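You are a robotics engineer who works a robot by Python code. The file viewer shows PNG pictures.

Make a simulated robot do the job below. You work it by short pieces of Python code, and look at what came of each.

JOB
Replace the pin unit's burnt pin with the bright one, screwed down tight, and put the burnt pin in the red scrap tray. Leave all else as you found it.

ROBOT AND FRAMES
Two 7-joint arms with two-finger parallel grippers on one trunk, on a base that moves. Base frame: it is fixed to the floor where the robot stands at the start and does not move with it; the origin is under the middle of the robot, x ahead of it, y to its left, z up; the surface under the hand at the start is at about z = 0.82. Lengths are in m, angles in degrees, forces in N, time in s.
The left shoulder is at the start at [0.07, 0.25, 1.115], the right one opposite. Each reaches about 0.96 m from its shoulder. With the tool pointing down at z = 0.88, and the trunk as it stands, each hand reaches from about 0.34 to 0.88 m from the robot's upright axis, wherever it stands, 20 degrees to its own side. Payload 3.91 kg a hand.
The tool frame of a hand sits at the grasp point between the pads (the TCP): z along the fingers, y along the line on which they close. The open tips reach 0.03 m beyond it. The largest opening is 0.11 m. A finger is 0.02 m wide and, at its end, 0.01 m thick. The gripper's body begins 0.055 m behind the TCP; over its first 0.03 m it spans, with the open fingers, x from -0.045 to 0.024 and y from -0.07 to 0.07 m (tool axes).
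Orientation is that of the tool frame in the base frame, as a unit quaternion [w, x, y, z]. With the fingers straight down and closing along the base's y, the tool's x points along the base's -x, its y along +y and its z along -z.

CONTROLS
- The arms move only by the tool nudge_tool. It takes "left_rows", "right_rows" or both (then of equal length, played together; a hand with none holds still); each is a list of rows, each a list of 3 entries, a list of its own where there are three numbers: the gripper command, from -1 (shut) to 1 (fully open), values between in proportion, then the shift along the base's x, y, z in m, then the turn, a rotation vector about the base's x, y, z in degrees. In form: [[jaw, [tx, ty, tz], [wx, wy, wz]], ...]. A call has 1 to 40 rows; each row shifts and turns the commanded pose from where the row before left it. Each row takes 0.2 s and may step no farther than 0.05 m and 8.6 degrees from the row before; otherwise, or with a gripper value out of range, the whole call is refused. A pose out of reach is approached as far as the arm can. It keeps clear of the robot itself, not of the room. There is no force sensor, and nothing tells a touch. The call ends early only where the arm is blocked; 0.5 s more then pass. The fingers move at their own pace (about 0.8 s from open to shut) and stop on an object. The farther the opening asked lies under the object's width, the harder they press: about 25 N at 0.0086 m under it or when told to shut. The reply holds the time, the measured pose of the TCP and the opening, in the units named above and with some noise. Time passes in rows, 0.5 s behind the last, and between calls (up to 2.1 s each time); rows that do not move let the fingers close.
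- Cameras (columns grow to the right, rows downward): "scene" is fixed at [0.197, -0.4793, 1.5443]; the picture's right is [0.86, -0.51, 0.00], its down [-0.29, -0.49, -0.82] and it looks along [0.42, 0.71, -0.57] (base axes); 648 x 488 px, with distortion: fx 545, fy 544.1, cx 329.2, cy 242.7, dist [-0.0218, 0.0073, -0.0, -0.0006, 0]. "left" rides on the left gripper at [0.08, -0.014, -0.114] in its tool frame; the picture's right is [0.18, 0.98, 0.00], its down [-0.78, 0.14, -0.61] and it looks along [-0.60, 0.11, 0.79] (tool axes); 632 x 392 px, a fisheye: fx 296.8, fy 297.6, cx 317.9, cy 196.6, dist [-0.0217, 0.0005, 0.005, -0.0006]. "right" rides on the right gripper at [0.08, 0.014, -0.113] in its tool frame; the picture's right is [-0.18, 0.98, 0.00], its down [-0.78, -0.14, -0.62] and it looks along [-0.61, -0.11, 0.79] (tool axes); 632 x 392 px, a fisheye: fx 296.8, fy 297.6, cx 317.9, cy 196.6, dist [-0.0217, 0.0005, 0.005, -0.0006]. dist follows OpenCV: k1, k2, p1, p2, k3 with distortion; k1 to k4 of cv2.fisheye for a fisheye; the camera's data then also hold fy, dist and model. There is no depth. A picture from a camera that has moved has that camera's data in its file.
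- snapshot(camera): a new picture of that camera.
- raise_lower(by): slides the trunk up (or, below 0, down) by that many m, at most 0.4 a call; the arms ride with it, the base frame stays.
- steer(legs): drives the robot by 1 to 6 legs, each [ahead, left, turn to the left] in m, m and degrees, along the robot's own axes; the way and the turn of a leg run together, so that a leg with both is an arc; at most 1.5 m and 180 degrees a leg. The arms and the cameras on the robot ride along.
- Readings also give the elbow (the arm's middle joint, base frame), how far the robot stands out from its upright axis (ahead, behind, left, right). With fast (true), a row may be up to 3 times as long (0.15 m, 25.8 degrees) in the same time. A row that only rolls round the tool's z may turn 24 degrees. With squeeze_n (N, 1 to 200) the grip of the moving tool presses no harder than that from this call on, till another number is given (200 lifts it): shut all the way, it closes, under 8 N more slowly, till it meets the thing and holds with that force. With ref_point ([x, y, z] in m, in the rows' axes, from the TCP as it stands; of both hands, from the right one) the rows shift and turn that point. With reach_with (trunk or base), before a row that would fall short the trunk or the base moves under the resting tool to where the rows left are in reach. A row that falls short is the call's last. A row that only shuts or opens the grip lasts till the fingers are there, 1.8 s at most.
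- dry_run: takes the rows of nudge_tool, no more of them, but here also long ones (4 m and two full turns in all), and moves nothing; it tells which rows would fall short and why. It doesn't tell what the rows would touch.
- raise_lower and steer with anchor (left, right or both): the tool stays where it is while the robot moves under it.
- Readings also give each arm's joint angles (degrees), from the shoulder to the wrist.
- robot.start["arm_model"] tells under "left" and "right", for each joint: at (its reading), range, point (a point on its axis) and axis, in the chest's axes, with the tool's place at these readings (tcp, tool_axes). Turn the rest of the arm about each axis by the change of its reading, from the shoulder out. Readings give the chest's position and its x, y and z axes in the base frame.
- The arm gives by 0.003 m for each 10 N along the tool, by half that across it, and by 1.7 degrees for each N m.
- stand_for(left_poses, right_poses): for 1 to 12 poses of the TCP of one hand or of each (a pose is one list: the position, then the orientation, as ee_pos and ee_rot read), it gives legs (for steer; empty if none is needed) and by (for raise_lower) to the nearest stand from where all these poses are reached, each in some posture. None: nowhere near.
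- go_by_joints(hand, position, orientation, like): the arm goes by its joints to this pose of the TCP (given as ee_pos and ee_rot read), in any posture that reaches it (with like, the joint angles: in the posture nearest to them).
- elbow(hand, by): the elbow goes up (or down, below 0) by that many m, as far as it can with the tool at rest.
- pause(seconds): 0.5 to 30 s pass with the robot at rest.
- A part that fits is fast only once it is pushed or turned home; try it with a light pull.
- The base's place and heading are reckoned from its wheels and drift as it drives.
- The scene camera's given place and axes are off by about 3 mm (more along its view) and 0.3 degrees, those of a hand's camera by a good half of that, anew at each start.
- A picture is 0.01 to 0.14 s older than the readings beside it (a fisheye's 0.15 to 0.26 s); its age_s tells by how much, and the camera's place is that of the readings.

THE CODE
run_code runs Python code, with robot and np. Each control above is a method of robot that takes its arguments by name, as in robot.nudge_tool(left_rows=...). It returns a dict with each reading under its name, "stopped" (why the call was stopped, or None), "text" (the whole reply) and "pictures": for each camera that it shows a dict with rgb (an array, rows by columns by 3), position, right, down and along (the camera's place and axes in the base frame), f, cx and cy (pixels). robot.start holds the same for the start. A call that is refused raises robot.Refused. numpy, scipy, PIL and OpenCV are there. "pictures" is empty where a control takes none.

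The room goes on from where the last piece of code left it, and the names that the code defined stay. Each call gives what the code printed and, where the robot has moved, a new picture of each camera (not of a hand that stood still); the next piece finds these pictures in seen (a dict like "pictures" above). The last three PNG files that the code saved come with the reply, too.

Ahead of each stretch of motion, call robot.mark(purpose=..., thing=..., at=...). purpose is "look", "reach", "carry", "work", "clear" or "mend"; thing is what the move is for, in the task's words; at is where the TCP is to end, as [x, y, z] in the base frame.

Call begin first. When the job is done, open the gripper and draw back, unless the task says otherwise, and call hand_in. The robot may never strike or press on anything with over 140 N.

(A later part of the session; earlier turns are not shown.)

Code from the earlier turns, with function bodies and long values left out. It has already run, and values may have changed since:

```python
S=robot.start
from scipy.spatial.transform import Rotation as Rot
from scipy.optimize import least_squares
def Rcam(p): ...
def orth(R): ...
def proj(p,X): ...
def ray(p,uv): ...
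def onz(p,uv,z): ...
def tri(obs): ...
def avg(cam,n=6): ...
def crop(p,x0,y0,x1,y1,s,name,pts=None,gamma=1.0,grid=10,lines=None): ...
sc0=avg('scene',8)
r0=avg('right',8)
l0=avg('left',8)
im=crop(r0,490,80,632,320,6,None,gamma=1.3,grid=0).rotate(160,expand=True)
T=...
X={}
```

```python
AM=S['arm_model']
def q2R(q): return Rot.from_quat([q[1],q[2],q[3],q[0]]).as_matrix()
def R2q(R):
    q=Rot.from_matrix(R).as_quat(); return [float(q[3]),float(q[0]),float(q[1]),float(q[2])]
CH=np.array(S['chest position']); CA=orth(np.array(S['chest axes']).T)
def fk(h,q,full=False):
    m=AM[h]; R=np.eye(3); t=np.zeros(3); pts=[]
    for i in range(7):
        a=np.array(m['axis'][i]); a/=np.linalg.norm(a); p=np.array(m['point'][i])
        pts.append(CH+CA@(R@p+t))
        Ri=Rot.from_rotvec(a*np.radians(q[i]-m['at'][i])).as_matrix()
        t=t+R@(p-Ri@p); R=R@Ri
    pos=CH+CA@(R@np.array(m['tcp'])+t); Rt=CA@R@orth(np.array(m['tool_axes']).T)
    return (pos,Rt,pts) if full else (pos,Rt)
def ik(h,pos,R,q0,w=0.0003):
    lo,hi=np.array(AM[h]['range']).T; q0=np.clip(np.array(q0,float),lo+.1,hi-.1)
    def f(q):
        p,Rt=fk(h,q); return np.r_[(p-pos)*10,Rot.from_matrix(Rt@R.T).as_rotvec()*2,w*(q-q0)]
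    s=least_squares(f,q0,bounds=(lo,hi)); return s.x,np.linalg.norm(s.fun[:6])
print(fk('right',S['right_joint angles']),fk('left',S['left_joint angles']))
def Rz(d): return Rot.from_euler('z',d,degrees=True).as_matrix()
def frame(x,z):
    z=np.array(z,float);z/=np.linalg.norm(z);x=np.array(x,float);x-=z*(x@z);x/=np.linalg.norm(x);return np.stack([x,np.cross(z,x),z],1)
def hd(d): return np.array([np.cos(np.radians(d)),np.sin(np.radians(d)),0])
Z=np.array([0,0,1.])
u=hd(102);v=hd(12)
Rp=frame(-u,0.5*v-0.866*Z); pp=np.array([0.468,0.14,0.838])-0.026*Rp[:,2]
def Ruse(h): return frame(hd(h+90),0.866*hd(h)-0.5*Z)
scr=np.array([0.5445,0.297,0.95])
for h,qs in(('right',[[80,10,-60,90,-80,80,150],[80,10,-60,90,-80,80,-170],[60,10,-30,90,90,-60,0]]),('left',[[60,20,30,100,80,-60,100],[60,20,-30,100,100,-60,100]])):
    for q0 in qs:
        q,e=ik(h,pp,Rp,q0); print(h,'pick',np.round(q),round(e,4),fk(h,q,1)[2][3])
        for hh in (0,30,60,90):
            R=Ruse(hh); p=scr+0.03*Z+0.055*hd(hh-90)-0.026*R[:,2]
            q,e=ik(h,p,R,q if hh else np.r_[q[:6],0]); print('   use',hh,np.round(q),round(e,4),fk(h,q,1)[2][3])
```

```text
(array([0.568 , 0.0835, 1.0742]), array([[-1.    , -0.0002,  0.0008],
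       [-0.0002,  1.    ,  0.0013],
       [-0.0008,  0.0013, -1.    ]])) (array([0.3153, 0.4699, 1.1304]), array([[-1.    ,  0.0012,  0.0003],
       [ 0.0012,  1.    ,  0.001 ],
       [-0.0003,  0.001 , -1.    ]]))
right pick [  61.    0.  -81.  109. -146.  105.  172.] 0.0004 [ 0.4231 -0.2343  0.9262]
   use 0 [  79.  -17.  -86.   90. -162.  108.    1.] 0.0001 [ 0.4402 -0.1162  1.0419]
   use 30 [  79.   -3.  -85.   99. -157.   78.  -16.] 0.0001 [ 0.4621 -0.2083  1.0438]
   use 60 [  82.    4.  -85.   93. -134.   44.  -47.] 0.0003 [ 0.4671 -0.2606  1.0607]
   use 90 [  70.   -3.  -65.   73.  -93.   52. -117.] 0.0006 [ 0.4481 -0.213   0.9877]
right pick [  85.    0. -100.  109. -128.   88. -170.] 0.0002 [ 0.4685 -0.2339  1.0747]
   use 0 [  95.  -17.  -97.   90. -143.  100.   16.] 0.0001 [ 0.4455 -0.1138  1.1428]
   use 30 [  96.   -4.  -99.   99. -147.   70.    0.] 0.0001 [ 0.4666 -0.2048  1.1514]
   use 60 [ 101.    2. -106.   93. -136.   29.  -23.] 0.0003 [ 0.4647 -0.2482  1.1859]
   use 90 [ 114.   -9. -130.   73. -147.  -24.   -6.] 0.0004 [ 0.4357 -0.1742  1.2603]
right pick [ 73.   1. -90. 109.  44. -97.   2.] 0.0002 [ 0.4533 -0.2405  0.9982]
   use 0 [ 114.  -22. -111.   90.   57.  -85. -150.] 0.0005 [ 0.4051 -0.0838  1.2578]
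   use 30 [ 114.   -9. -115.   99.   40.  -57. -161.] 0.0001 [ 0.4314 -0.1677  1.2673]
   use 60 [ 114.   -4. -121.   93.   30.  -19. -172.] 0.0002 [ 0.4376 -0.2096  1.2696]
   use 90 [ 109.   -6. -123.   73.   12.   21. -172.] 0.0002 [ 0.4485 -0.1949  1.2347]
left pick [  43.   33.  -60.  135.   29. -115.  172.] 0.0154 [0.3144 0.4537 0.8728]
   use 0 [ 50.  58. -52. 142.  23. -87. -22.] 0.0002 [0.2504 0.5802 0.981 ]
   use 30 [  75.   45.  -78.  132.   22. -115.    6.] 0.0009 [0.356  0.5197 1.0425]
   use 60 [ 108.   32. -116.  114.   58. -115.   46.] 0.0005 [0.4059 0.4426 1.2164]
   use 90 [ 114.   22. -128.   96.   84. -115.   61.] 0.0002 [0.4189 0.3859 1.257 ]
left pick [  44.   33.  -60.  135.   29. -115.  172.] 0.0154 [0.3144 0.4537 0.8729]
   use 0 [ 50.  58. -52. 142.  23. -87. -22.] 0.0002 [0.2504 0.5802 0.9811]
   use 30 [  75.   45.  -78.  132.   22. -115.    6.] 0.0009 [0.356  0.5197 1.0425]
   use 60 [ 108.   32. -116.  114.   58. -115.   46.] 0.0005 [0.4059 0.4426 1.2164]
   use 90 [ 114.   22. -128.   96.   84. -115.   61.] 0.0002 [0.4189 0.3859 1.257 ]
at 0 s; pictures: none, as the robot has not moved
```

```python
# heights of the rest from vertical edges in the scene picture
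def zedge(p,top,bot,zb):
    B=onz(p,bot,zb); f=lambda z:(proj(p,[B[0],B[1],z[0]])[0]-top); return B,least_squares(f,[zb+0.01]).x
print('rest corner',zedge(sc0,(302.5,383.8),(302.8,388.8),0.824))
print('rib',zedge(sc0,(295,339.3),(295,343.3),0.827))
print('plate',zedge(sc0,(274.5,316.8),(274.8,321.3),0.824))
o=onz(sc0,(302.5,383.8),0.836)
for n,uv,z in[('blk in near',(290.3,373.3),.836),('blk far',(328.3,365.3),.836),('blk in far',(316,355.5),.836),('rib in near',(269.5,355.5),.836),('rib out near',(265.3,352),.836),('rib in far',(295,339.3),.836),('plate end',(262,353.6),.827),('long end',(268.7,343.5),.839),('short end',(317.3,362.3),.839),('long',(290,360.6),.839)]:
    q=onz(sc0,uv,z)-o; print(n,round(q@u*1000,1),round(q@v*1000,1))
print(o)
def rotv(R1,R0): return Rot.from_matrix(R1@R0.T).as_rotvec()
CMD={h:[np.array(S[h+'_ee_pos']),q2R(S[h+'_ee_rot']),1.0] for h in('left','right')}
def jaw(w): return float(np.clip(w/0.055-1,-1,1))
def ease(n):
    # trapezoid speed profile
    if n<=3: return np.arange(1,n+1)/n
    k=min(3,n//3); w=np.ones(n)
    for i in range(k): w[i]=w[-1-i]=(i+1)/(k+1)
    return np.cumsum(w)/w.sum()
def torows(h,poses):
    p,R,_=CMD[h]; rows=[]
    for (p1,R1,j) in poses:
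        rows.append([float(j),[float(a) for a in p1-p],[float(a) for a in np.degrees(rotv(R1,R))]]); p,R=p1,R1
    return rows
def line(h,p1,R1,j1=None,n=None,via=None,dp=0.035,da=7.5,start=None):
    p0,R0,j0=start or CMD[h]; p1=np.array(p1,float); j1=j0 if j1 is None else j1
    rv=rotv(R1,R0)
    def pos(s):
        if via is None: return p0+(p1-p0)*s
        return (1-s)**2*p0+2*s*(1-s)*np.array(via)+s*s*p1
    m=n or 1
    while True:
        ss=ease(m); out=[(pos(s),Rot.from_rotvec(rv*s).as_matrix()@R0,j0+(j1-j0)*s) for s in ss]
        ps=np.array([p0]+[o[0] for o in out])
        if n or (np.linalg.norm(np.diff(ps,axis=0),axis=1).max()<=dp and np.degrees(np.linalg.norm(rv))*np.diff(np.r_[0,ss]).max()<=da): return out
        m+=1
LOG=[]
def meas(r,h): return np.array(r[h+'_ee_pos']),q2R(r[h+'_ee_rot'])
def play(left=None,right=None,dry=False,quiet=False,**kw):
    a={}
    if left: a['left_rows']=torows('left',left)
    if right: a['right_rows']=torows('right',right)
    if dry:
        r=robot.dry_run(**a); print(r['text']); return r
    r=robot.nudge_tool(**a,**kw); LOG.append(r)
    for h,ps in(('left',left),('right',right)):
        if ps:
            CMD[h]=[np.array(ps[-1][0]),ps[-1][1],ps[-1][2]]
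            p,R=meas(r,h)
            if not quiet: print(h,'t',r['time_s'],'pos',p,'err mm',np.round((p-CMD[h][0])*1000,1),'deg',np.round(np.degrees(rotv(R,CMD[h][1])),2),'w',r[h+'_grip_width'],'q',r[h+'_joint angles'])
    if r['stopped']: print('STOPPED',r['stopped'],r['text'])
    return r
G0=np.array([0.4685,0.143,0.838])
pre=G0-0.085*Rp[:,2]
pr=line('right',pre,Rp,jaw(0.03),via=[0.45,0.10,1.03]); print(len(pr))
RLw=frame(hd(202),-Z); pLw=np.array([0.497,0.495,1.0])
pl=line('left',pLw,RLw,n=len(pr))
play(left=pl,right=pr,dry=True)
```

```text
rest corner (array([0.4699, 0.0741, 0.824 ]), array([0.8365]))
rib (array([0.5066, 0.173 , 0.827 ]), array([0.8371]))
plate (array([0.5016, 0.2481, 0.824 ]), array([0.8356]))
blk in near 31.7 -0.5
blk far 1.5 59.6
blk in far 33.2 59.1
rib in near 88.5 -1.6
rib out near 100.4 -2.0
rib in far 89.4 57.3
plate end 108.6 -3.9
long end 110.6 13.6
short end 17.4 48.3
long 52.4 15.8
[0.4699 0.0745 0.836 ]
18
every row is in reach
at 0 s; pictures: scene
```

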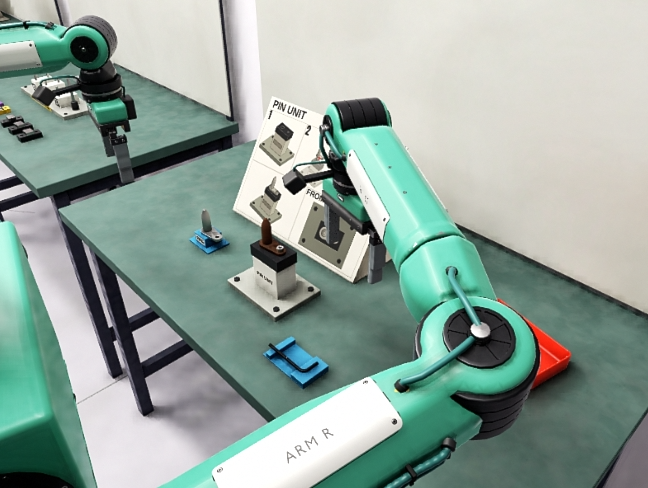

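```python
robot.mark(purpose='reach',thing='hex key',at=[float(a) for a in pre])
r=play(left=pl,right=pr)
r1=avg('right',6); l1=avg('left',6); sc1=avg('scene',4)
print(r1['r'].keys())
```

```text
left t 5.2 pos [0.4957 0.4932 1.0005] err mm [-1.3 -1.8  0.5] deg [ 0.32  0.18 -0.1 ] w 0.1097 q [-19.3, 118.6, 10.9, 106.7, 113.3, -73.3, 42.8]
right t 5.2 pos [0.4258 0.1329 0.9132] err mm [-1.1 -1.3  1.6] deg [0.03 0.07 0.12] w 0.0299 q [99.0, -1.4, -102.3, 115.4, -116.7, 83.3, -161.0]
dict_keys(['stopped', 'text', 'taken'])
at 5 s; pictures: scene, right, left
```

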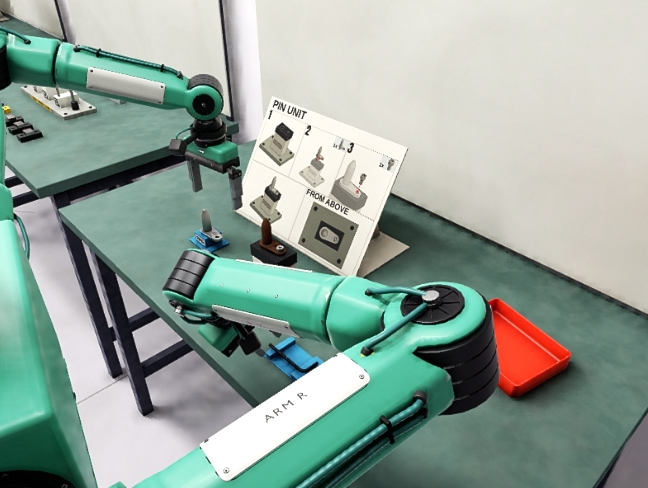

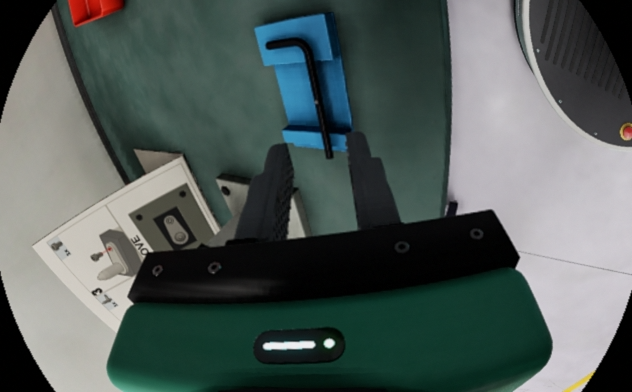

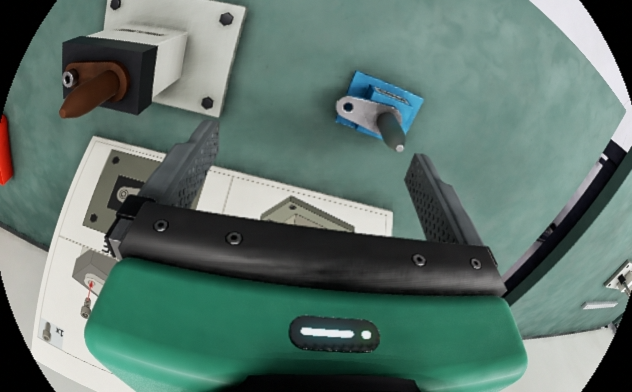

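```python
print(r1['position'],r1['right'],r1['down'],r1['along']); print(r['pictures']['right']['position'])
pm,Rm=meas(r,'right'); print(Rm.T@(r1['position']-pm), Rcam(r1)@Rm)
crop(r1,245,5,405,235,6,'a.png',gamma=0.6)
crop(l1,45,0,255,130,6,'b.png',gamma=0.7)
crop(sc1,260,90,420,290,6,'c.png',gamma=1.2)
```

```text
[0.3744 0.0402 1.0033] [-0.8705 -0.0053 -0.4921] [-0.3464  0.7167  0.6052] [ 0.3495  0.6973 -0.6258]
Traceback (most recent call last):
  File "code9", line 2, in <module>
    print(r1['position'],r1['right'],r1['down'],r1['along']); print(r['pictures']['right']['position'])
                                                                    ~~~~~~~~~~~~~^^^^^^^^^
KeyError: 'right'
at 5 s; pictures: none, as the robot has not moved
```

```python
print(r['pictures'].keys(), seen['right']['position'], r['text'])
pm,Rm=meas(r,'right'); print(Rm.T@(r1['position']-pm), Rcam(r1)@Rm)
pm0,Rm0=meas(S,'right'); print(Rm0.T@(r0['position']-pm0), Rcam(r0)@Rm0)
print([robot.snapshot(camera='right')['pictures']['right']['position'] for i in range(3)])
crop(r1,245,5,405,235,6,'a.png',gamma=0.6)
crop(l1,45,0,255,130,6,'b.png',gamma=0.7)
crop(sc1,260,90,420,290,6,'c.png',gamma=1.2)
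```

```text
dict_keys([]) [0.3744 0.0402 1.0033] time_s: 5.2
left_ee_pos: [0.4957, 0.4932, 1.0005]
left_ee_rot: [-0.001, -0.19, 0.982, 0.003]
left_grip_width: 0.1097
left_joint angles: [-19.3, 118.6, 10.9, 106.7, 113.3, -73.3, 42.8]
left_elbow: [0.1524, 0.6003, 1.2938]
right_ee_pos: [0.4258, 0.1329, 0.9132]
right_ee_rot: [-0.201, 0.751, -0.607, 0.162]
right_grip_width: 0.0299
right_joint angles: [99.0, -1.4, -102.3, 115.4, -116.7, 83.3, -161.0]
right_elbow: [0.4673, -0.2204, 1.1781]
left joints allow a turn about the tool's z of: [220.0, -150.0]
right joints allow a turn about the tool's z of: [360.0, -20.0]
trunk travel left (down, up): [-0.55, 0.39]
robot x, y, heading: [-0.0029, 0.0015, 0.0]
stands out: [0.547, 0.29, 0.685, 0.309]
chest position: [0.0041, 0.0016, 1.117]
chest axes: [[1.0, 0.0, -0.0031], [0.0, 1.0, -0.002], [0.0031, 0.002, 1.0]]
[ 0.0798  0.0154 -0.1129] [[-0.1772  0.9842  0.0013]
 [-0.7739 -0.1386 -0.6179]
 [-0.608  -0.1105  0.7862]]
[ 0.0792  0.0158 -0.1116] [[-0.1755  0.9844  0.0028]
 [-0.7747 -0.1363 -0.6174]
 [-0.6075 -0.1106  0.7866]]
[array([0.3744, 0.0402, 1.0033]), array([0.3744, 0.0402, 1.0033]), array([0.3744, 0.0402, 1.0033])]
at 5 s; pictures: a.png, b.png, c.png
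```

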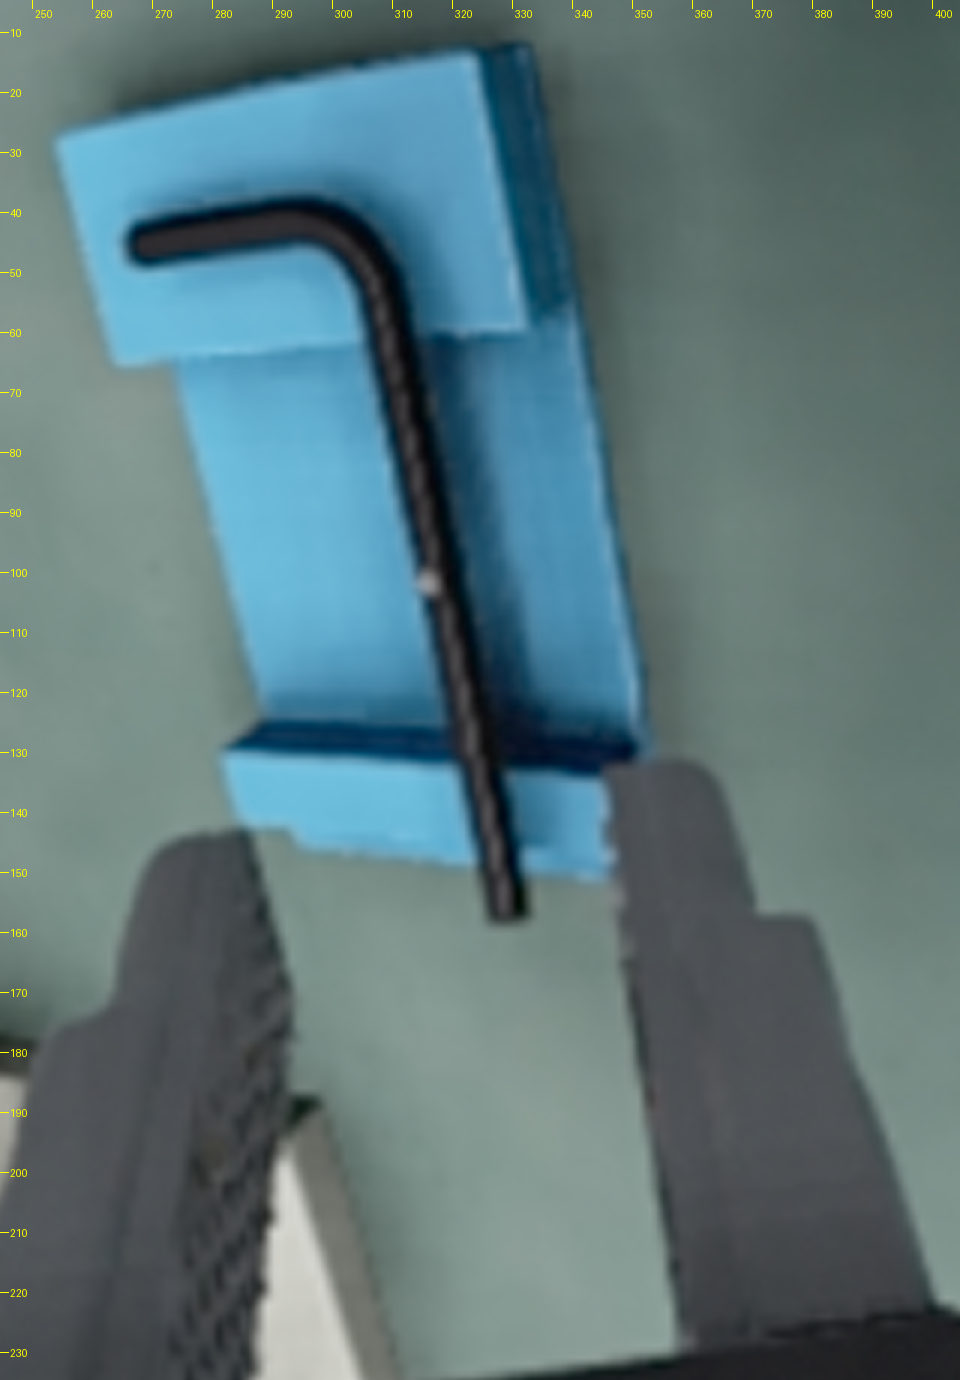

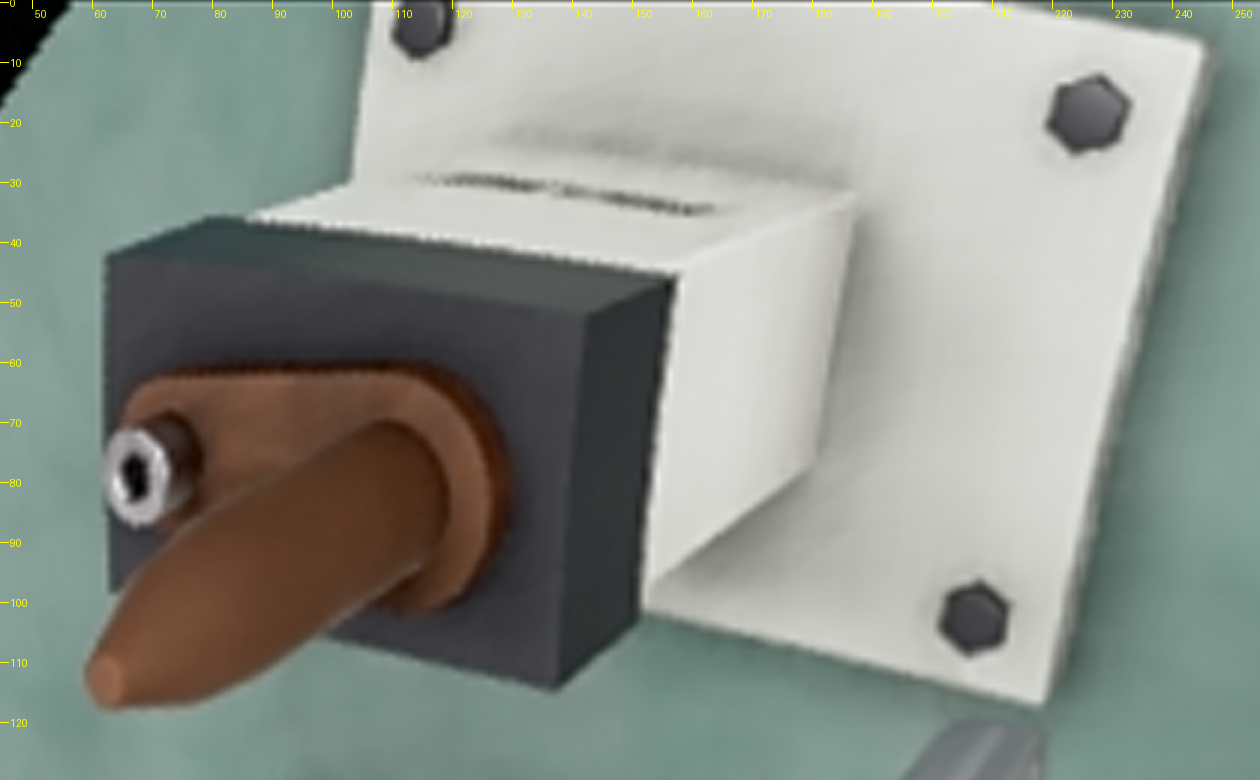

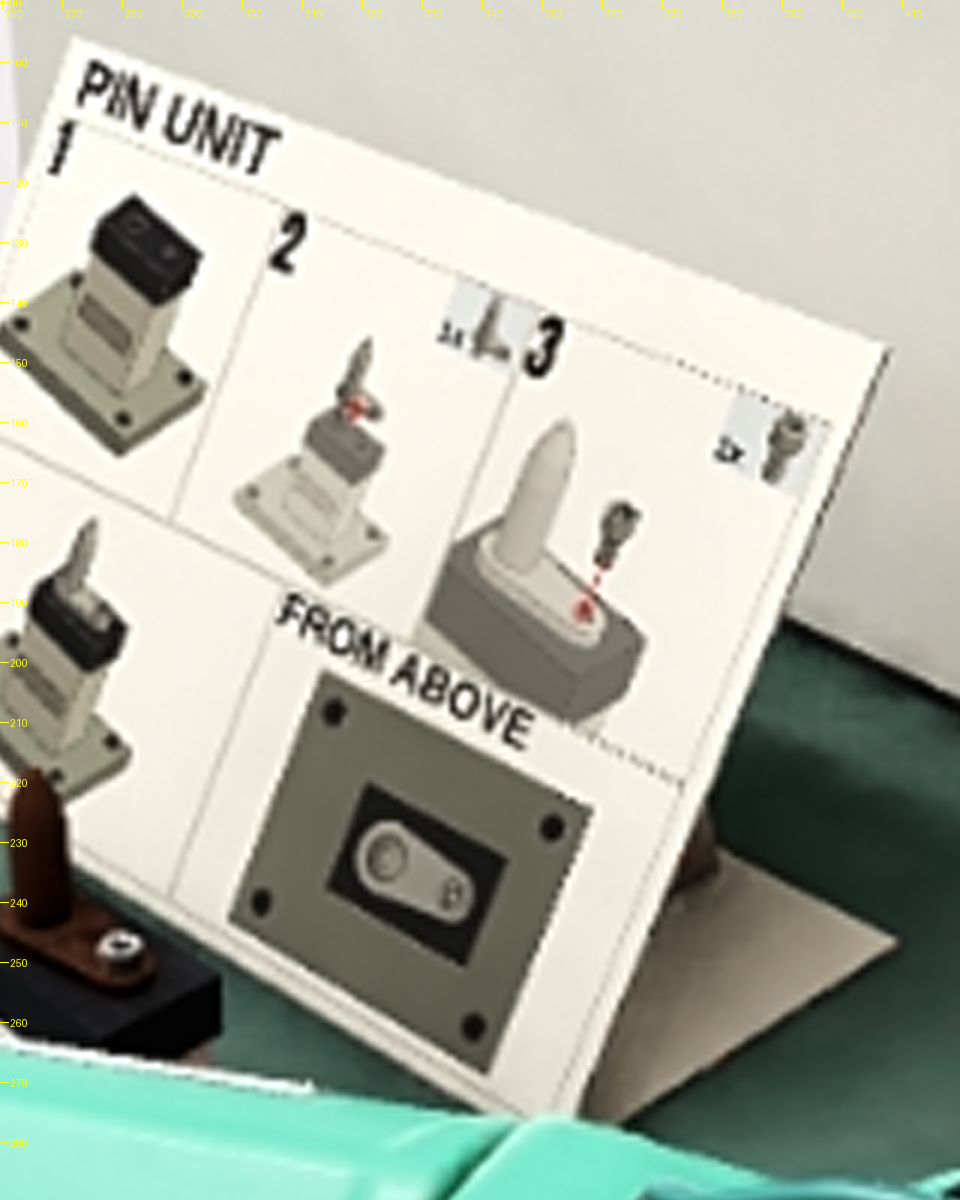

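```python
for p,c in((sc0,'scene'),(sc1,'scene'),(r0,'right'),(r1,'right'),(l0,'left'),(l1,'left')): p['cam']=c
_avg=avg
def avg(cam,n=4):
    p=_avg(cam,n); p['cam']=cam; return p
CAL={c:np.zeros(6) for c in('scene','right','left')}
def cal(p,C=None):
    c=(C or CAL)[p['cam']]; R=orth(Rcam(p)); q=dict(p)
    q['position']=np.asarray(p['position'])+R.T@c[:3]
    R2=Rot.from_rotvec(c[3:]).as_matrix()@R
    q['right'],q['down'],q['along']=R2; return q
T={
'screwtop':[(sc0,(279.7,247.2)),(r0,(537.5,56.7)),(l1,(67.1,79.3))],
'oldtip':[(sc0,(265.2,218.6)),(r0,(595.7,65.0)),(l1,(62.1,113.1))],
'blk_nr':[(sc0,(276.6,261.8)),(r0,(511,33.3)),(l1,(62.1,42.3))],
'blk_fr':[(sc0,(296.2,252.5)),(r0,(518,79.2)),(l1,(62.8,98.3))],
'blk_nl':[(sc0,(249.7,244.5)),(r0,(568,22.8)),(l0,(215.7,198.3)),(l1,(142.1,52.3))],
'blk_fl':[(r0,(571.3,65)),(l1,(137.3,114.8))],
'bolt_nr':[(sc0,(275.8,308.0)),(r0,(454.2,8)),(l1,(114,4.2))],
'bolt_fr':[(sc0,(310.2,288.0)),(r0,(470.8,74.5))],
'bolt_nl':[(sc0,(236.4,278.0)),(l0,(245.7,151.2)),(l1,(225.8,18.9))],
'bolt_fl':[(l0,(254.8,195.6)),(l1,(206.6,102.9))],
'plate_nl':[(sc0,(226.8,279.8)),(l0,(254.2,141.5)),(l1,(245.4,6.8))],
'plate_fl':[(l0,(265,201.2)),(l1,(218.6,117.3))],
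'plate_fr':[(sc0,(320,290)),(r0,(462,86.8))],
'key_short':[(sc0,(317.3,362.3)),(r0,(316.8,18)),(l0,(103,148.8)),(r1,(266.6,45.1))],
'key_long':[(sc0,(268.7,343.5)),(l0,(133.6,126.3)),(r1,(329.5,156.5))],
'key_dot':[(sc0,(286,357)),(l0,(112.7,130.7)),(r1,(316.2,101.6))],
'rest_fr':[(sc0,(328.3,365.3)),(r0,(309,32.3)),(l0,(100.5,154.2)),(r1,(253.75,27.4))],
'rest_nr':[(sc0,(302.5,383.8)),(l0,(90.3,126.3)),(r1,(324.1,13.1))],
'rest_in_n':[(sc0,(290.3,373.3)),(r1,(332.4,59.4))],
'rest_in_f':[(sc0,(316,355.5)),(r0,(335,22)),(l0,(111.3,152)),(r1,(263.9,65.6))],
'rib_in_f':[(sc0,(295,339.3)),(r0,(380.7,7)),(l0,(133,149.5)),(r1,(281.1,129.8))],
'newtip':[(sc0,(203.6,209.4)),(l0,(360.7,198))],
'newhole':[(sc0,(216.7,236.3)),(l0,(331.2,177.8))],
}
def BA(T,extra=None,show=True):
    ks=list(T); x0=np.r_[np.concatenate([CAL[c] for c in CAL]),np.concatenate([tri([(cal(p),uv) for p,uv in T[k]])[0] for k in ks])]
    sg=np.r_[[.003,.003,.005],[.005]*3,([.0015]*3+[.003]*3)*2]
    def f(x):
        C={c:x[6*i:6*i+6] for i,c in enumerate(CAL)}; res=[x[:18]/sg]; cache={}
        for i,k in enumerate(ks):
            for p,uv in T[k]:
                if id(p) not in cache: cache[id(p)]=cal(p,C)
                res.append((proj(cache[id(p)],x[18+3*i:21+3*i])[0]-uv)/0.35)
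        if extra: res.append(extra(C))
        return np.concatenate(res)
    s=least_squares(f,x0,loss='soft_l1',x_scale=0.001); x=s.x
    for i,c in enumerate(CAL): CAL[c]=x[6*i:6*i+6].copy()
    for i,k in enumerate(ks):
        X[k]=x[18+3*i:21+3*i]
        if show: print(k,X[k],[round(float(np.linalg.norm(proj(cal(p),X[k])[0]-uv)),1) for p,uv in T[k]])
    cov=np.linalg.inv(s.jac.T@s.jac); sd=np.sqrt(np.diag(cov))
    for i,c in enumerate(CAL): print(c,np.round(CAL[c][:3]*1000,2),np.round(np.degrees(CAL[c][3:]),2),'sd',np.round(sd[6*i:6*i+3]*1000,2))
BA(T)
```

```text
screwtop [0.5484 0.3049 0.942 ] [0.2, 0.1, 0.0]
oldtip [0.5394 0.3436 0.9891] [0.1, 0.4, 0.2]
blk_nr [0.5288 0.2798 0.9285] [0.8, 0.1, 0.1]
blk_fr [0.5768 0.2909 0.9287] [0.4, 0.2, 0.2]
blk_nl [0.51   0.3614 0.9282] [0.1, 0.2, 0.9, 0.2]
blk_fl [0.5582 0.3724 0.9282] [0.2, 0.1]
bolt_nr [0.5126 0.2604 0.8359] [0.3, 0.4, 0.3]
bolt_fr [0.5994 0.28   0.837 ] [0.2, 0.1]
bolt_nl [0.4829 0.3876 0.8361] [0.1, 0.4, 0.2]
bolt_fl [0.5717 0.4067 0.8334] [0.1, 0.1]
plate_nl [0.4652 0.3983 0.8317] [0.1, 0.5, 0.2]
plate_fl [0.5796 0.4255 0.8353] [0.1, 0.1]
plate_fr [0.6175 0.2698 0.8315] [0.2, 0.1]
key_short [0.5122 0.0963 0.8365] [0.1, 0.3, 0.6, 0.3]
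key_long [0.4599 0.1805 0.8349] [0.5, 0.1, 0.2]
key_dot [0.4701 0.1332 0.8383] [0.1, 0.1, 0.0]
rest_fr [0.5275 0.0841 0.8319] [0.1, 0.2, 0.3, 0.1]
rest_nr [0.4687 0.0703 0.8312] [0.4, 0.2, 0.1]
rest_in_n [0.4624 0.1023 0.8304] [0.1, 0.1]
rest_in_f [0.5203 0.1152 0.832 ] [0.1, 0.3, 0.4, 0.0]
rib_in_f [0.5075 0.1704 0.8326] [0.7, 0.8, 0.4, 0.5]
newtip [0.4861 0.5671 0.9104] [0.2, 0.1]
newhole [0.4955 0.5277 0.8566] [0.1, 0.0]
scene [-1.43  2.97 -4.37] [ 0.11 -0.21 -0.07] sd [2.6  3.41 3.09]
right [-1.47  0.32  0.09] [ 0.03  0.01 -0.05] sd [0.95 0.89 1.23]
left [0.31 1.66 2.2 ] [-0.01  0.06  0.06] sd [1.02 1.12 1.5 ]
at 5 s; pictures: none, as the robot has not moved
```

```python
MOUNT={'right':(np.array([0.08,0.014,-0.113]),None),'left':(np.array([0.08,-0.014,-0.114]),None)}
RD={'right':[(S,r0),(r,r1)],'left':[(S,l0),(r,l1)]}
def upd_mount():
    for h in RD:
        Rs=[orth(Rcam(p))@meas(a,h)[1] for a,p in RD[h]]; Rc=orth(np.mean(Rs,0))
        ts=[(orth(Rcam(p)).T@Rc).T@(np.asarray(p['position'])-meas(a,h)[0]) for a,p in RD[h]]
        print(h,len(ts),np.mean(ts,0),np.std(ts,0)); print(Rc)
upd_mount()
RC={'right':orth(np.array([[-0.1775,0.9841,0.0],[-0.7757,-0.1397,-0.6156],[-0.6057,-0.1095,0.788]])),
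    'left':orth(np.array([[0.1775,0.9841,0.0],[-0.7757,0.1397,-0.6156],[-0.6057,0.1095,0.788]]))}
TC={'right':np.array([0.08,0.0144,-0.113]),'left':np.array([0.08,-0.0144,-0.1138])}
def tool(p):
    h=p['cam']; R=orth(Rcam(p)).T@RC[h]; return np.asarray(p['position'])-R@TC[h],R
def tproj(p,Xt,C=None):
    t,R=tool(p); return proj(cal(p,C),np.atleast_2d(Xt)@R.T+t)
for p in (r0,r1,l0,l1): print(tool(p)[0])
def fingerlines(p,w):
    L=[]
    for s in(1,-1):
        L.append(tproj(p,[[.01,s*w/2,-.03],[.01,s*w/2,.03],[.01,s*(w/2+.01),.03],[.01,s*(w/2+.01),0.01]]))
        L.append(tproj(p,[[.01,s*w/2,.03],[-.01,s*w/2,.03],[-.01,s*w/2,-.03]]))
    return L
crop(r1,235,115,405,245,7,'a.png',gamma=0.6,lines=fingerlines(r1,0.03))
crop(r0,150,105,500,255,4,'b.png',gamma=0.7,lines=fingerlines(r0,0.11))
crop(l1,135,105,500,255,4,'c.png',gamma=0.7,lines=fingerlines(l1,0.11))
```

```text
right 2 [ 0.0795  0.0156 -0.1123] [0.0003 0.0002 0.0007]
[[-0.1764  0.9843  0.002 ]
 [-0.7743 -0.1375 -0.6177]
 [-0.6077 -0.1105  0.7864]]
left 2 [ 0.0801 -0.0136 -0.1148] [0.0003 0.     0.0007]
[[ 0.1775  0.9841 -0.0021]
 [-0.7759  0.1386 -0.6155]
 [-0.6054  0.1108  0.7882]]
[0.5719 0.0884 1.0707]
[0.4249 0.1332 0.9129]
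[0.3173 0.4743 1.1292]
[0.4955 0.4942 1.0022]
at 5 s; pictures: a.png, b.png, c.png
```

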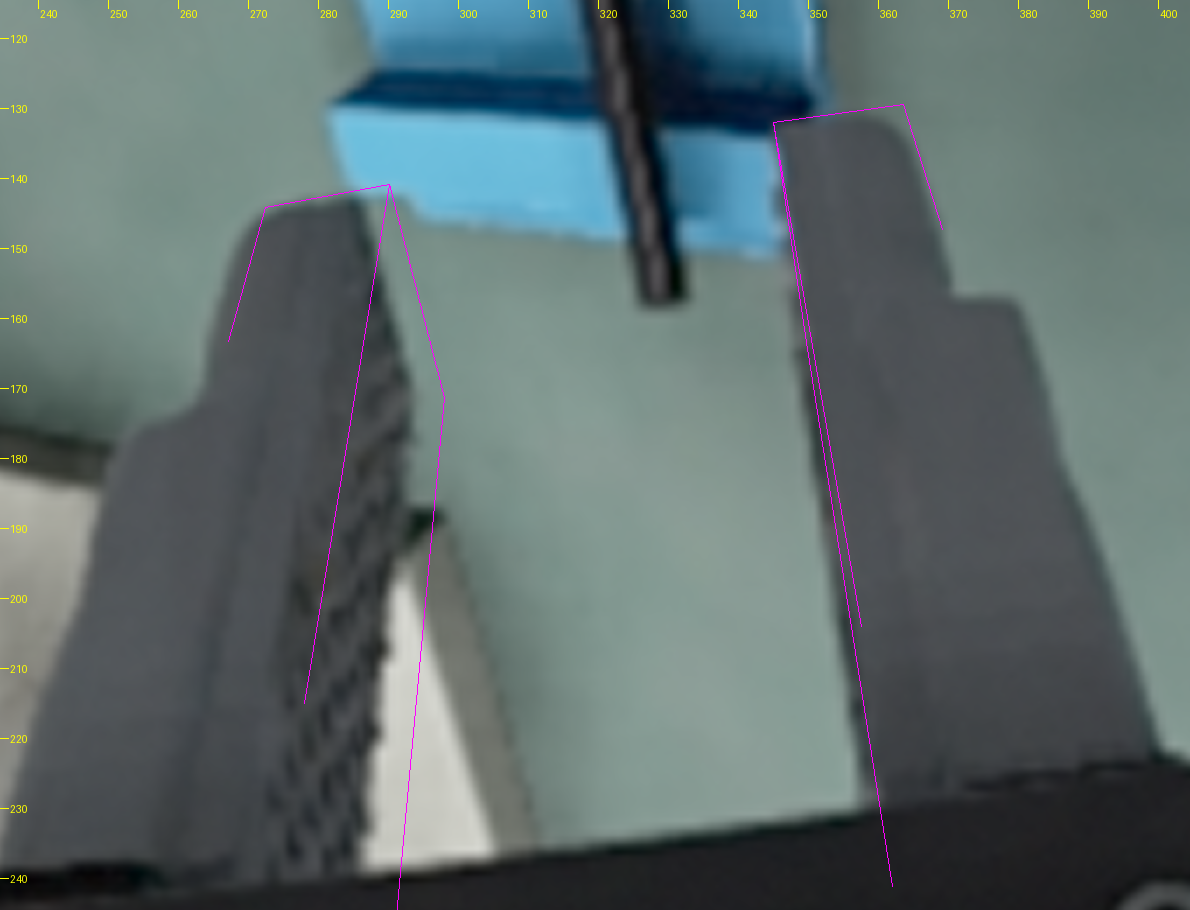

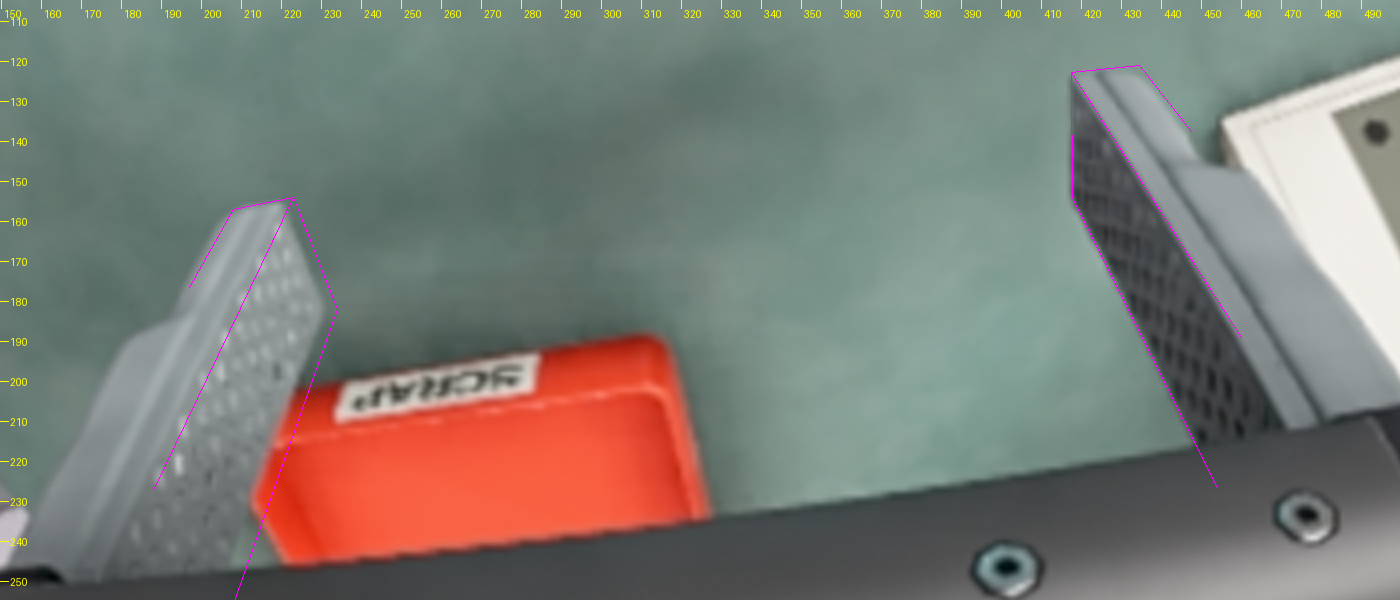

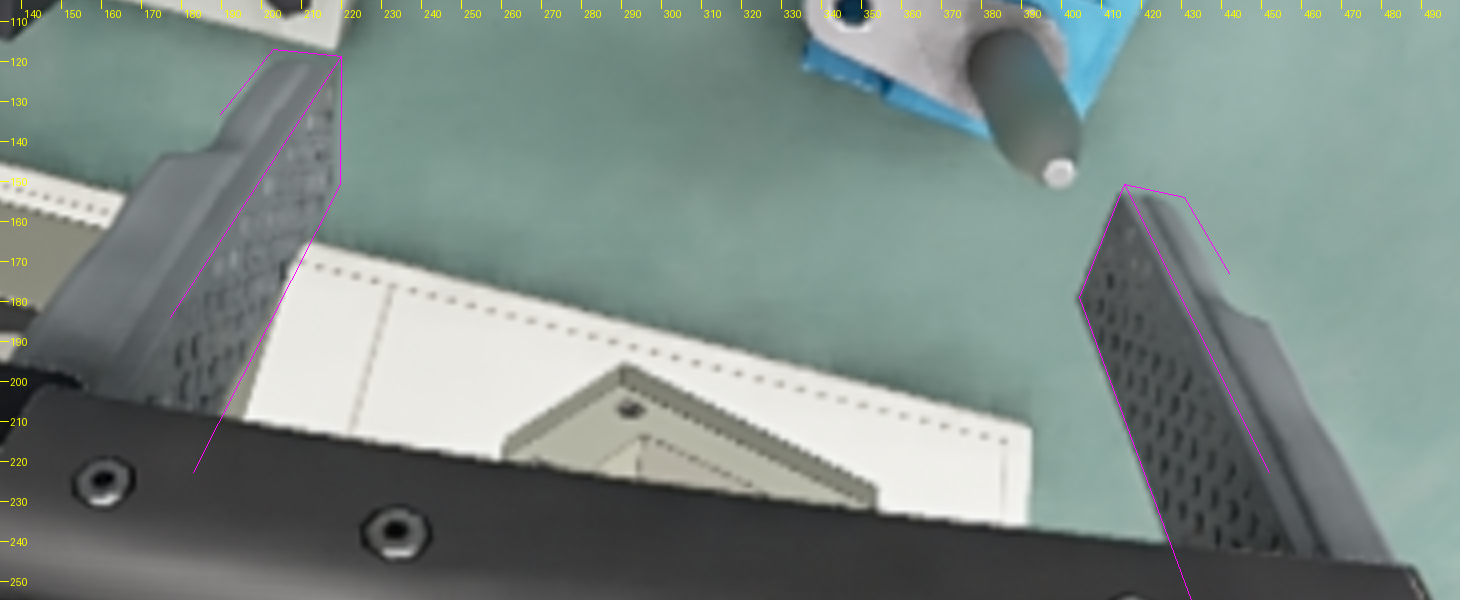

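```python
FO=[(r1,.03,1,1,(345.0,132.4)),(r1,.03,-1,1,(285.4,142.8)),(r1,.03,-1,-1,(293.2,170.5)),
(r0,.11,1,1,(417.5,123.3)),(r0,.11,1,-1,(418,154)),(r0,.11,-1,1,(219.3,155.3)),(r0,.11,-1,-1,(230.3,181)),
(l1,.11,-1,1,(217.5,120.3)),(l1,.11,-1,-1,(217.3,150.5)),(l1,.11,1,1,(413.7,152.5)),(l1,.11,1,-1,(403.3,179.3))]
FP=[0.0008,0.0093]
def fextra(C):
    return np.concatenate([(tproj(p,[sx*FP[1],sy*(w/2+FP[0]),0.03],C)[0]-uv)/0.5 for p,w,sy,sx,uv in FO])
def extra(C): return fextra(C)
BA(T,extra); print(np.round(fextra(CAL)*.5,1).reshape(-1,2))
c=cal(r1)
for uv in[(266.6,45.1),(290,42),(310.2,65),(316.6,102),(329,155.5)]: print(onz(c,uv,0.835))
```

```text
screwtop [0.5479 0.3048 0.9417] [0.1, 0.1, 0.0]
oldtip [0.5391 0.3435 0.9887] [0.1, 0.3, 0.2]
blk_nr [0.5282 0.2798 0.9283] [0.7, 0.2, 0.3]
blk_fr [0.5762 0.291  0.9284] [0.5, 0.2, 0.3]
blk_nl [0.5094 0.3615 0.9276] [0.2, 0.3, 1.4, 0.3]
blk_fl [0.5577 0.3725 0.9274] [0.4, 0.2]
bolt_nr [0.5118 0.2604 0.8356] [0.2, 0.2, 0.1]
bolt_fr [0.5986 0.2804 0.8362] [0.3, 0.2]
bolt_nl [0.4819 0.388  0.8356] [0.2, 0.2, 0.0]
bolt_fl [0.5705 0.4074 0.8334] [0.2, 0.1]
plate_nl [0.4641 0.3986 0.8313] [0.1, 0.9, 0.3]
plate_fl [0.5785 0.4261 0.8351] [0.4, 0.2]
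plate_fr [0.6168 0.2703 0.8306] [0.1, 0.1]
key_short [0.512  0.0968 0.8352] [0.1, 0.2, 0.4, 0.2]
key_long [0.4593 0.1806 0.8337] [0.7, 0.0, 0.2]
key_dot [0.4695 0.1335 0.8374] [0.1, 0.0, 0.1]
rest_fr [0.5274 0.0846 0.8307] [0.2, 0.3, 0.4, 0.1]
rest_nr [0.4681 0.0706 0.8303] [0.4, 0.2, 0.1]
rest_in_n [0.4619 0.1026 0.8293] [0.2, 0.1]
rest_in_f [0.52   0.1157 0.8307] [0.1, 0.4, 0.6, 0.1]
rib_in_f [0.5071 0.1709 0.8314] [0.6, 0.9, 0.5, 0.4]
newtip [0.4856 0.5685 0.9096] [0.2, 0.1]
newhole [0.4949 0.5289 0.8556] [0.1, 0.1]
scene [-0.34  3.18 -5.15] [ 0.13 -0.12 -0.11] sd [2.3  3.48 2.48]
right [-0.07  0.67  1.24] [-0.16  0.04  0.17] sd [0.41 0.39 0.48]
left [1.31 1.64 1.53] [-0.1   0.02  0.08] sd [0.39 0.3  0.61]
[[-0.2  0.7]
 [ 1.2 -0.5]
 [ 0.9  0.2]
 [-0.   0.5]
 [-0.3 -0.7]
 [ 0.4 -0.3]
 [-0.2  0.2]
 [-0.3  0.5]
 [-0.4 -0.3]
 [ 0.7  0.1]
 [ 0.7 -0.5]]
[0.5124 0.0968 0.835 ]
[0.4917 0.0926 0.835 ]
[0.4756 0.1075 0.835 ]
[0.4705 0.135  0.835 ]
[0.4591 0.1785 0.835 ]
at 5 s; pictures: none, as the robot has not moved
```

```python
u=hd(103);v=hd(13)
Rp=frame(-u,0.5*v-np.sqrt(.75)*Z)
KC=np.array([0.4799,0.0892,0.8345]); G=KC+0.058*u
def sync(p):
    t,R=tool(p); h=p['cam']; print('sync',h,np.round((t-CMD[h][0])*1000,2),np.round(np.degrees(rotv(R,CMD[h][1])),2)); CMD[h][0]=t; CMD[h][1]=R
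sync(r1)
tgt=G-0.040*Rp[:,2]
robot.mark(purpose='reach',thing='hex key',at=[float(a) for a in G-0.025*Rp[:,2]])
r=play(right=line('right',tgt,Rp,jaw(0.012),n=5))
r2=avg('right'); RD['right'].append((r,r2)); print(tool(r2)[0]-tgt,np.degrees(rotv(tool(r2)[1],Rp)))
def keylines(p,Kc,a,b):
    # a: along long arm, b: along short arm
    n=np.cross(a,b); L=[]; c=cal(p)
    for k in range(6):
        ca,sa=np.cos(k*np.pi/3)*.00346,np.sin(k*np.pi/3)*.00346
        L.append(proj(c,[Kc+a*s+b*ca+n*sa for s in np.linspace(.012,.093,6)]))
        L.append(proj(c,[Kc+b*s+a*ca+n*sa for s in (.012,.034)]))
    return L
crop(r2,225,0,385,235,6,'a.png',gamma=0.6,lines=fingerlines(r2,0.0136)+[proj(cal(r2),[KC+.034*v,KC,KC+.05*u,KC+.093*u])])
```

```text
sync right [-2.05 -0.91  1.3 ] [0.17 0.01 0.21]
right t 6.8 pos [0.4465 0.1415 0.8671] err mm [-0.9  0.3 -2. ] deg [ 0.07 -0.44 -0.22] w 0.0117 q [95.6, -2.4, -107.2, 111.1, -121.5, 79.4, -162.1]
[-0.0017  0.001  -0.0022] [ 0.0266 -0.3599 -0.3191]
at 7 s; pictures: scene, right, a.png
```

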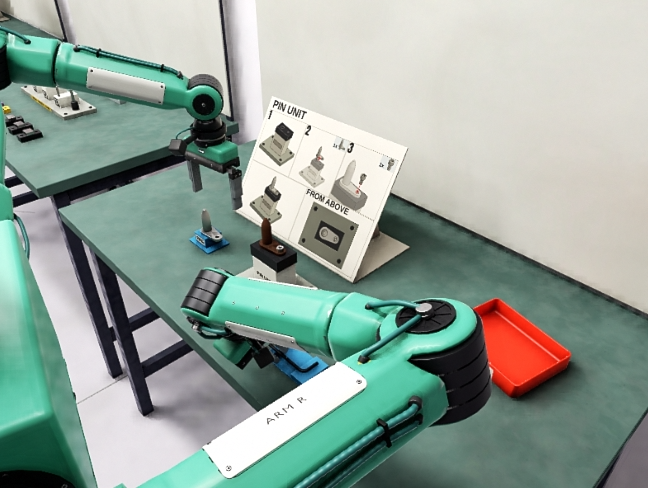

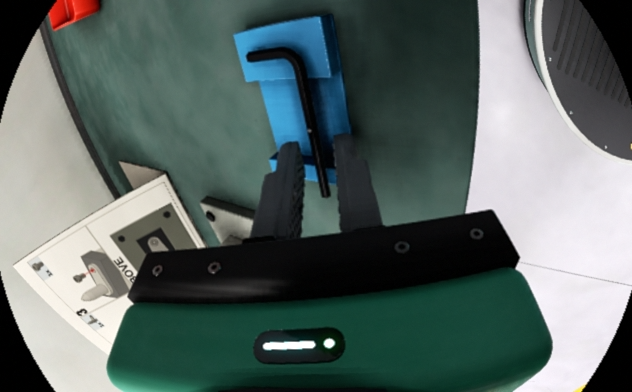

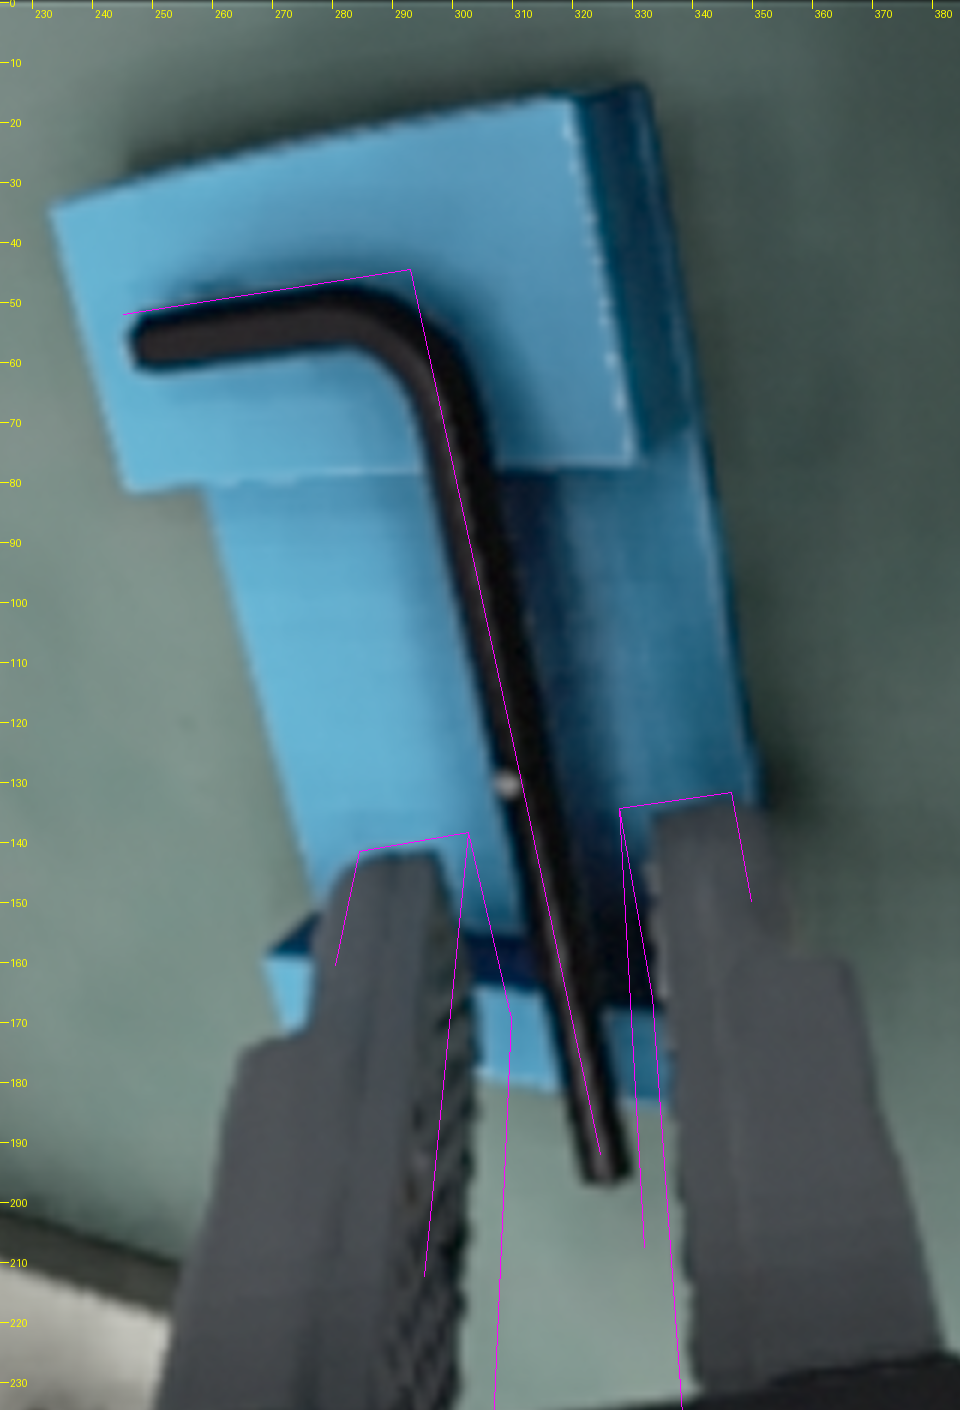

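```python
r2b=avg('right'); l1b=avg('left')
print(r2b['age_s'],r2['age_s'],tool(r2b)[0]-tgt,np.degrees(rotv(tool(r2b)[1],Rp)), tool(l1b)[0]-tool(l1)[0])
print(np.abs(r2b['rgb']-r2['rgb']).mean(),np.abs(l1b['rgb']-l1['rgb']).mean())
crop(r2b,225,0,385,235,6,'a.png',gamma=0.6,lines=fingerlines(r2b,0.012)+[proj(cal(r2b),[KC+.034*v,KC,KC+.05*u,KC+.093*u])])
```

```text
0.239 0.239 [-0.0017  0.001  -0.0022] [ 0.0266 -0.3599 -0.3191] [ 0.0002  0.0001 -0.0002]
3.0196530154783434 6.3894805614756445
at 7 s; pictures: a.png
```

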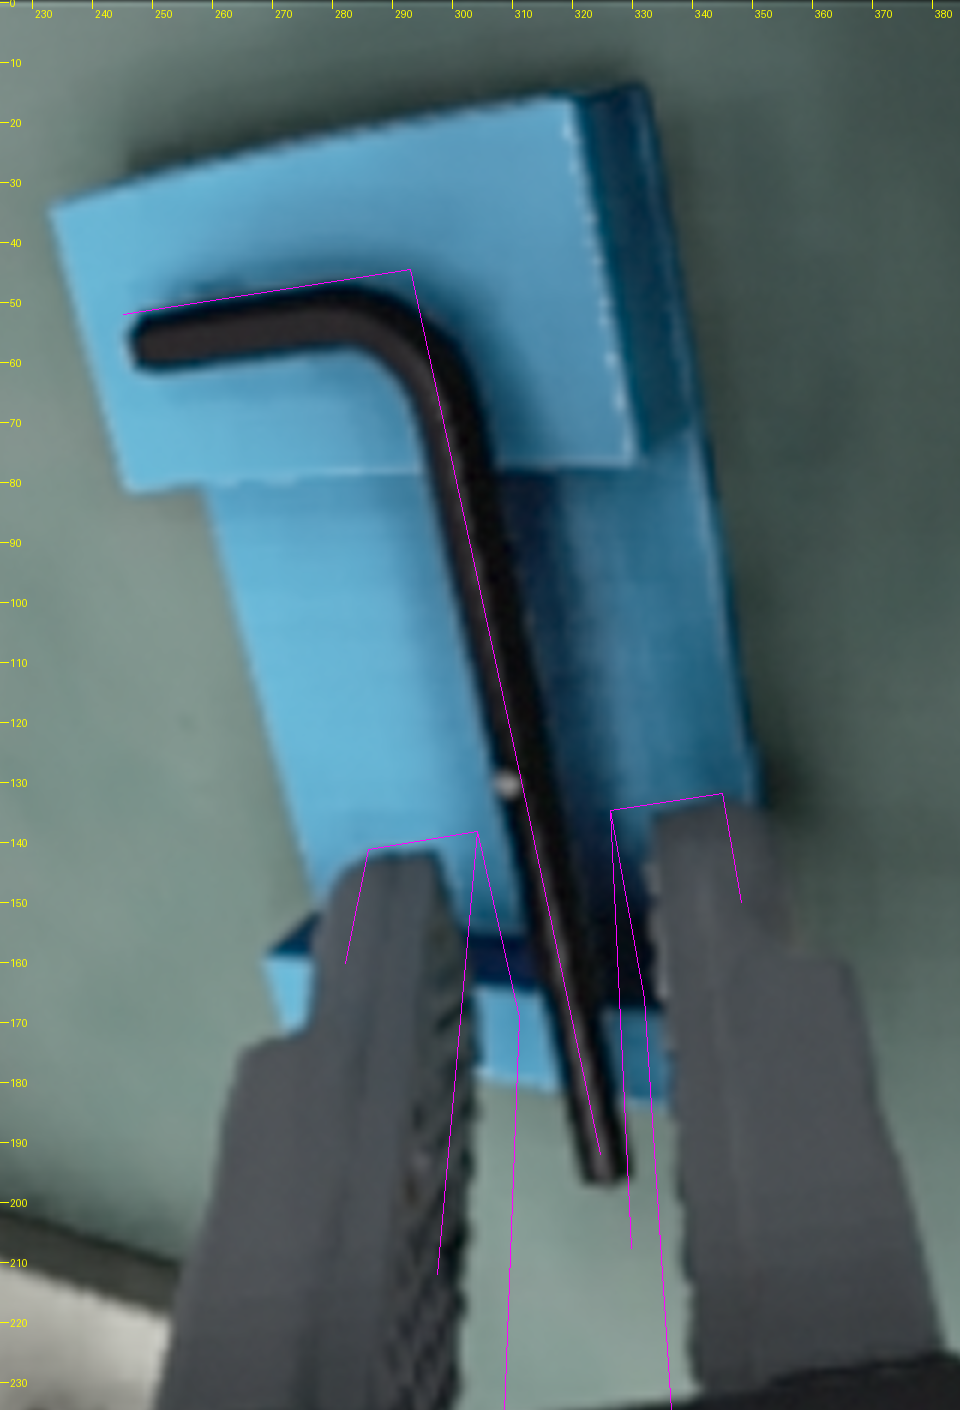

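```python
r=robot.pause(seconds=0.5); print(r['right_ee_pos'],r['right_grip_width'])
r2=avg('right'); l2=avg('left'); RD['right'].append((r,r2)); RD['left'].append((r,l2))
print(r2['age_s'],tool(r2)[0]-tgt,np.degrees(rotv(tool(r2)[1],Rp)), tool(l2)[0]-tool(l1)[0])
crop(r2,225,0,385,235,6,'a.png',gamma=0.6,lines=fingerlines(r2,0.012)+[proj(cal(r2),[KC+.034*v,KC,KC+.05*u,KC+.093*u])])
crop(l2,45,0,255,130,6,'b.png',gamma=0.7)
```

```text
[0.4466, 0.1414, 0.8672] 0.0117
0.249 [-0.0016  0.0009 -0.0021] [ 0.0398 -0.3682 -0.311 ] [ 0.0001  0.0001 -0.0003]
at 7 s; pictures: scene, a.png, b.png
```

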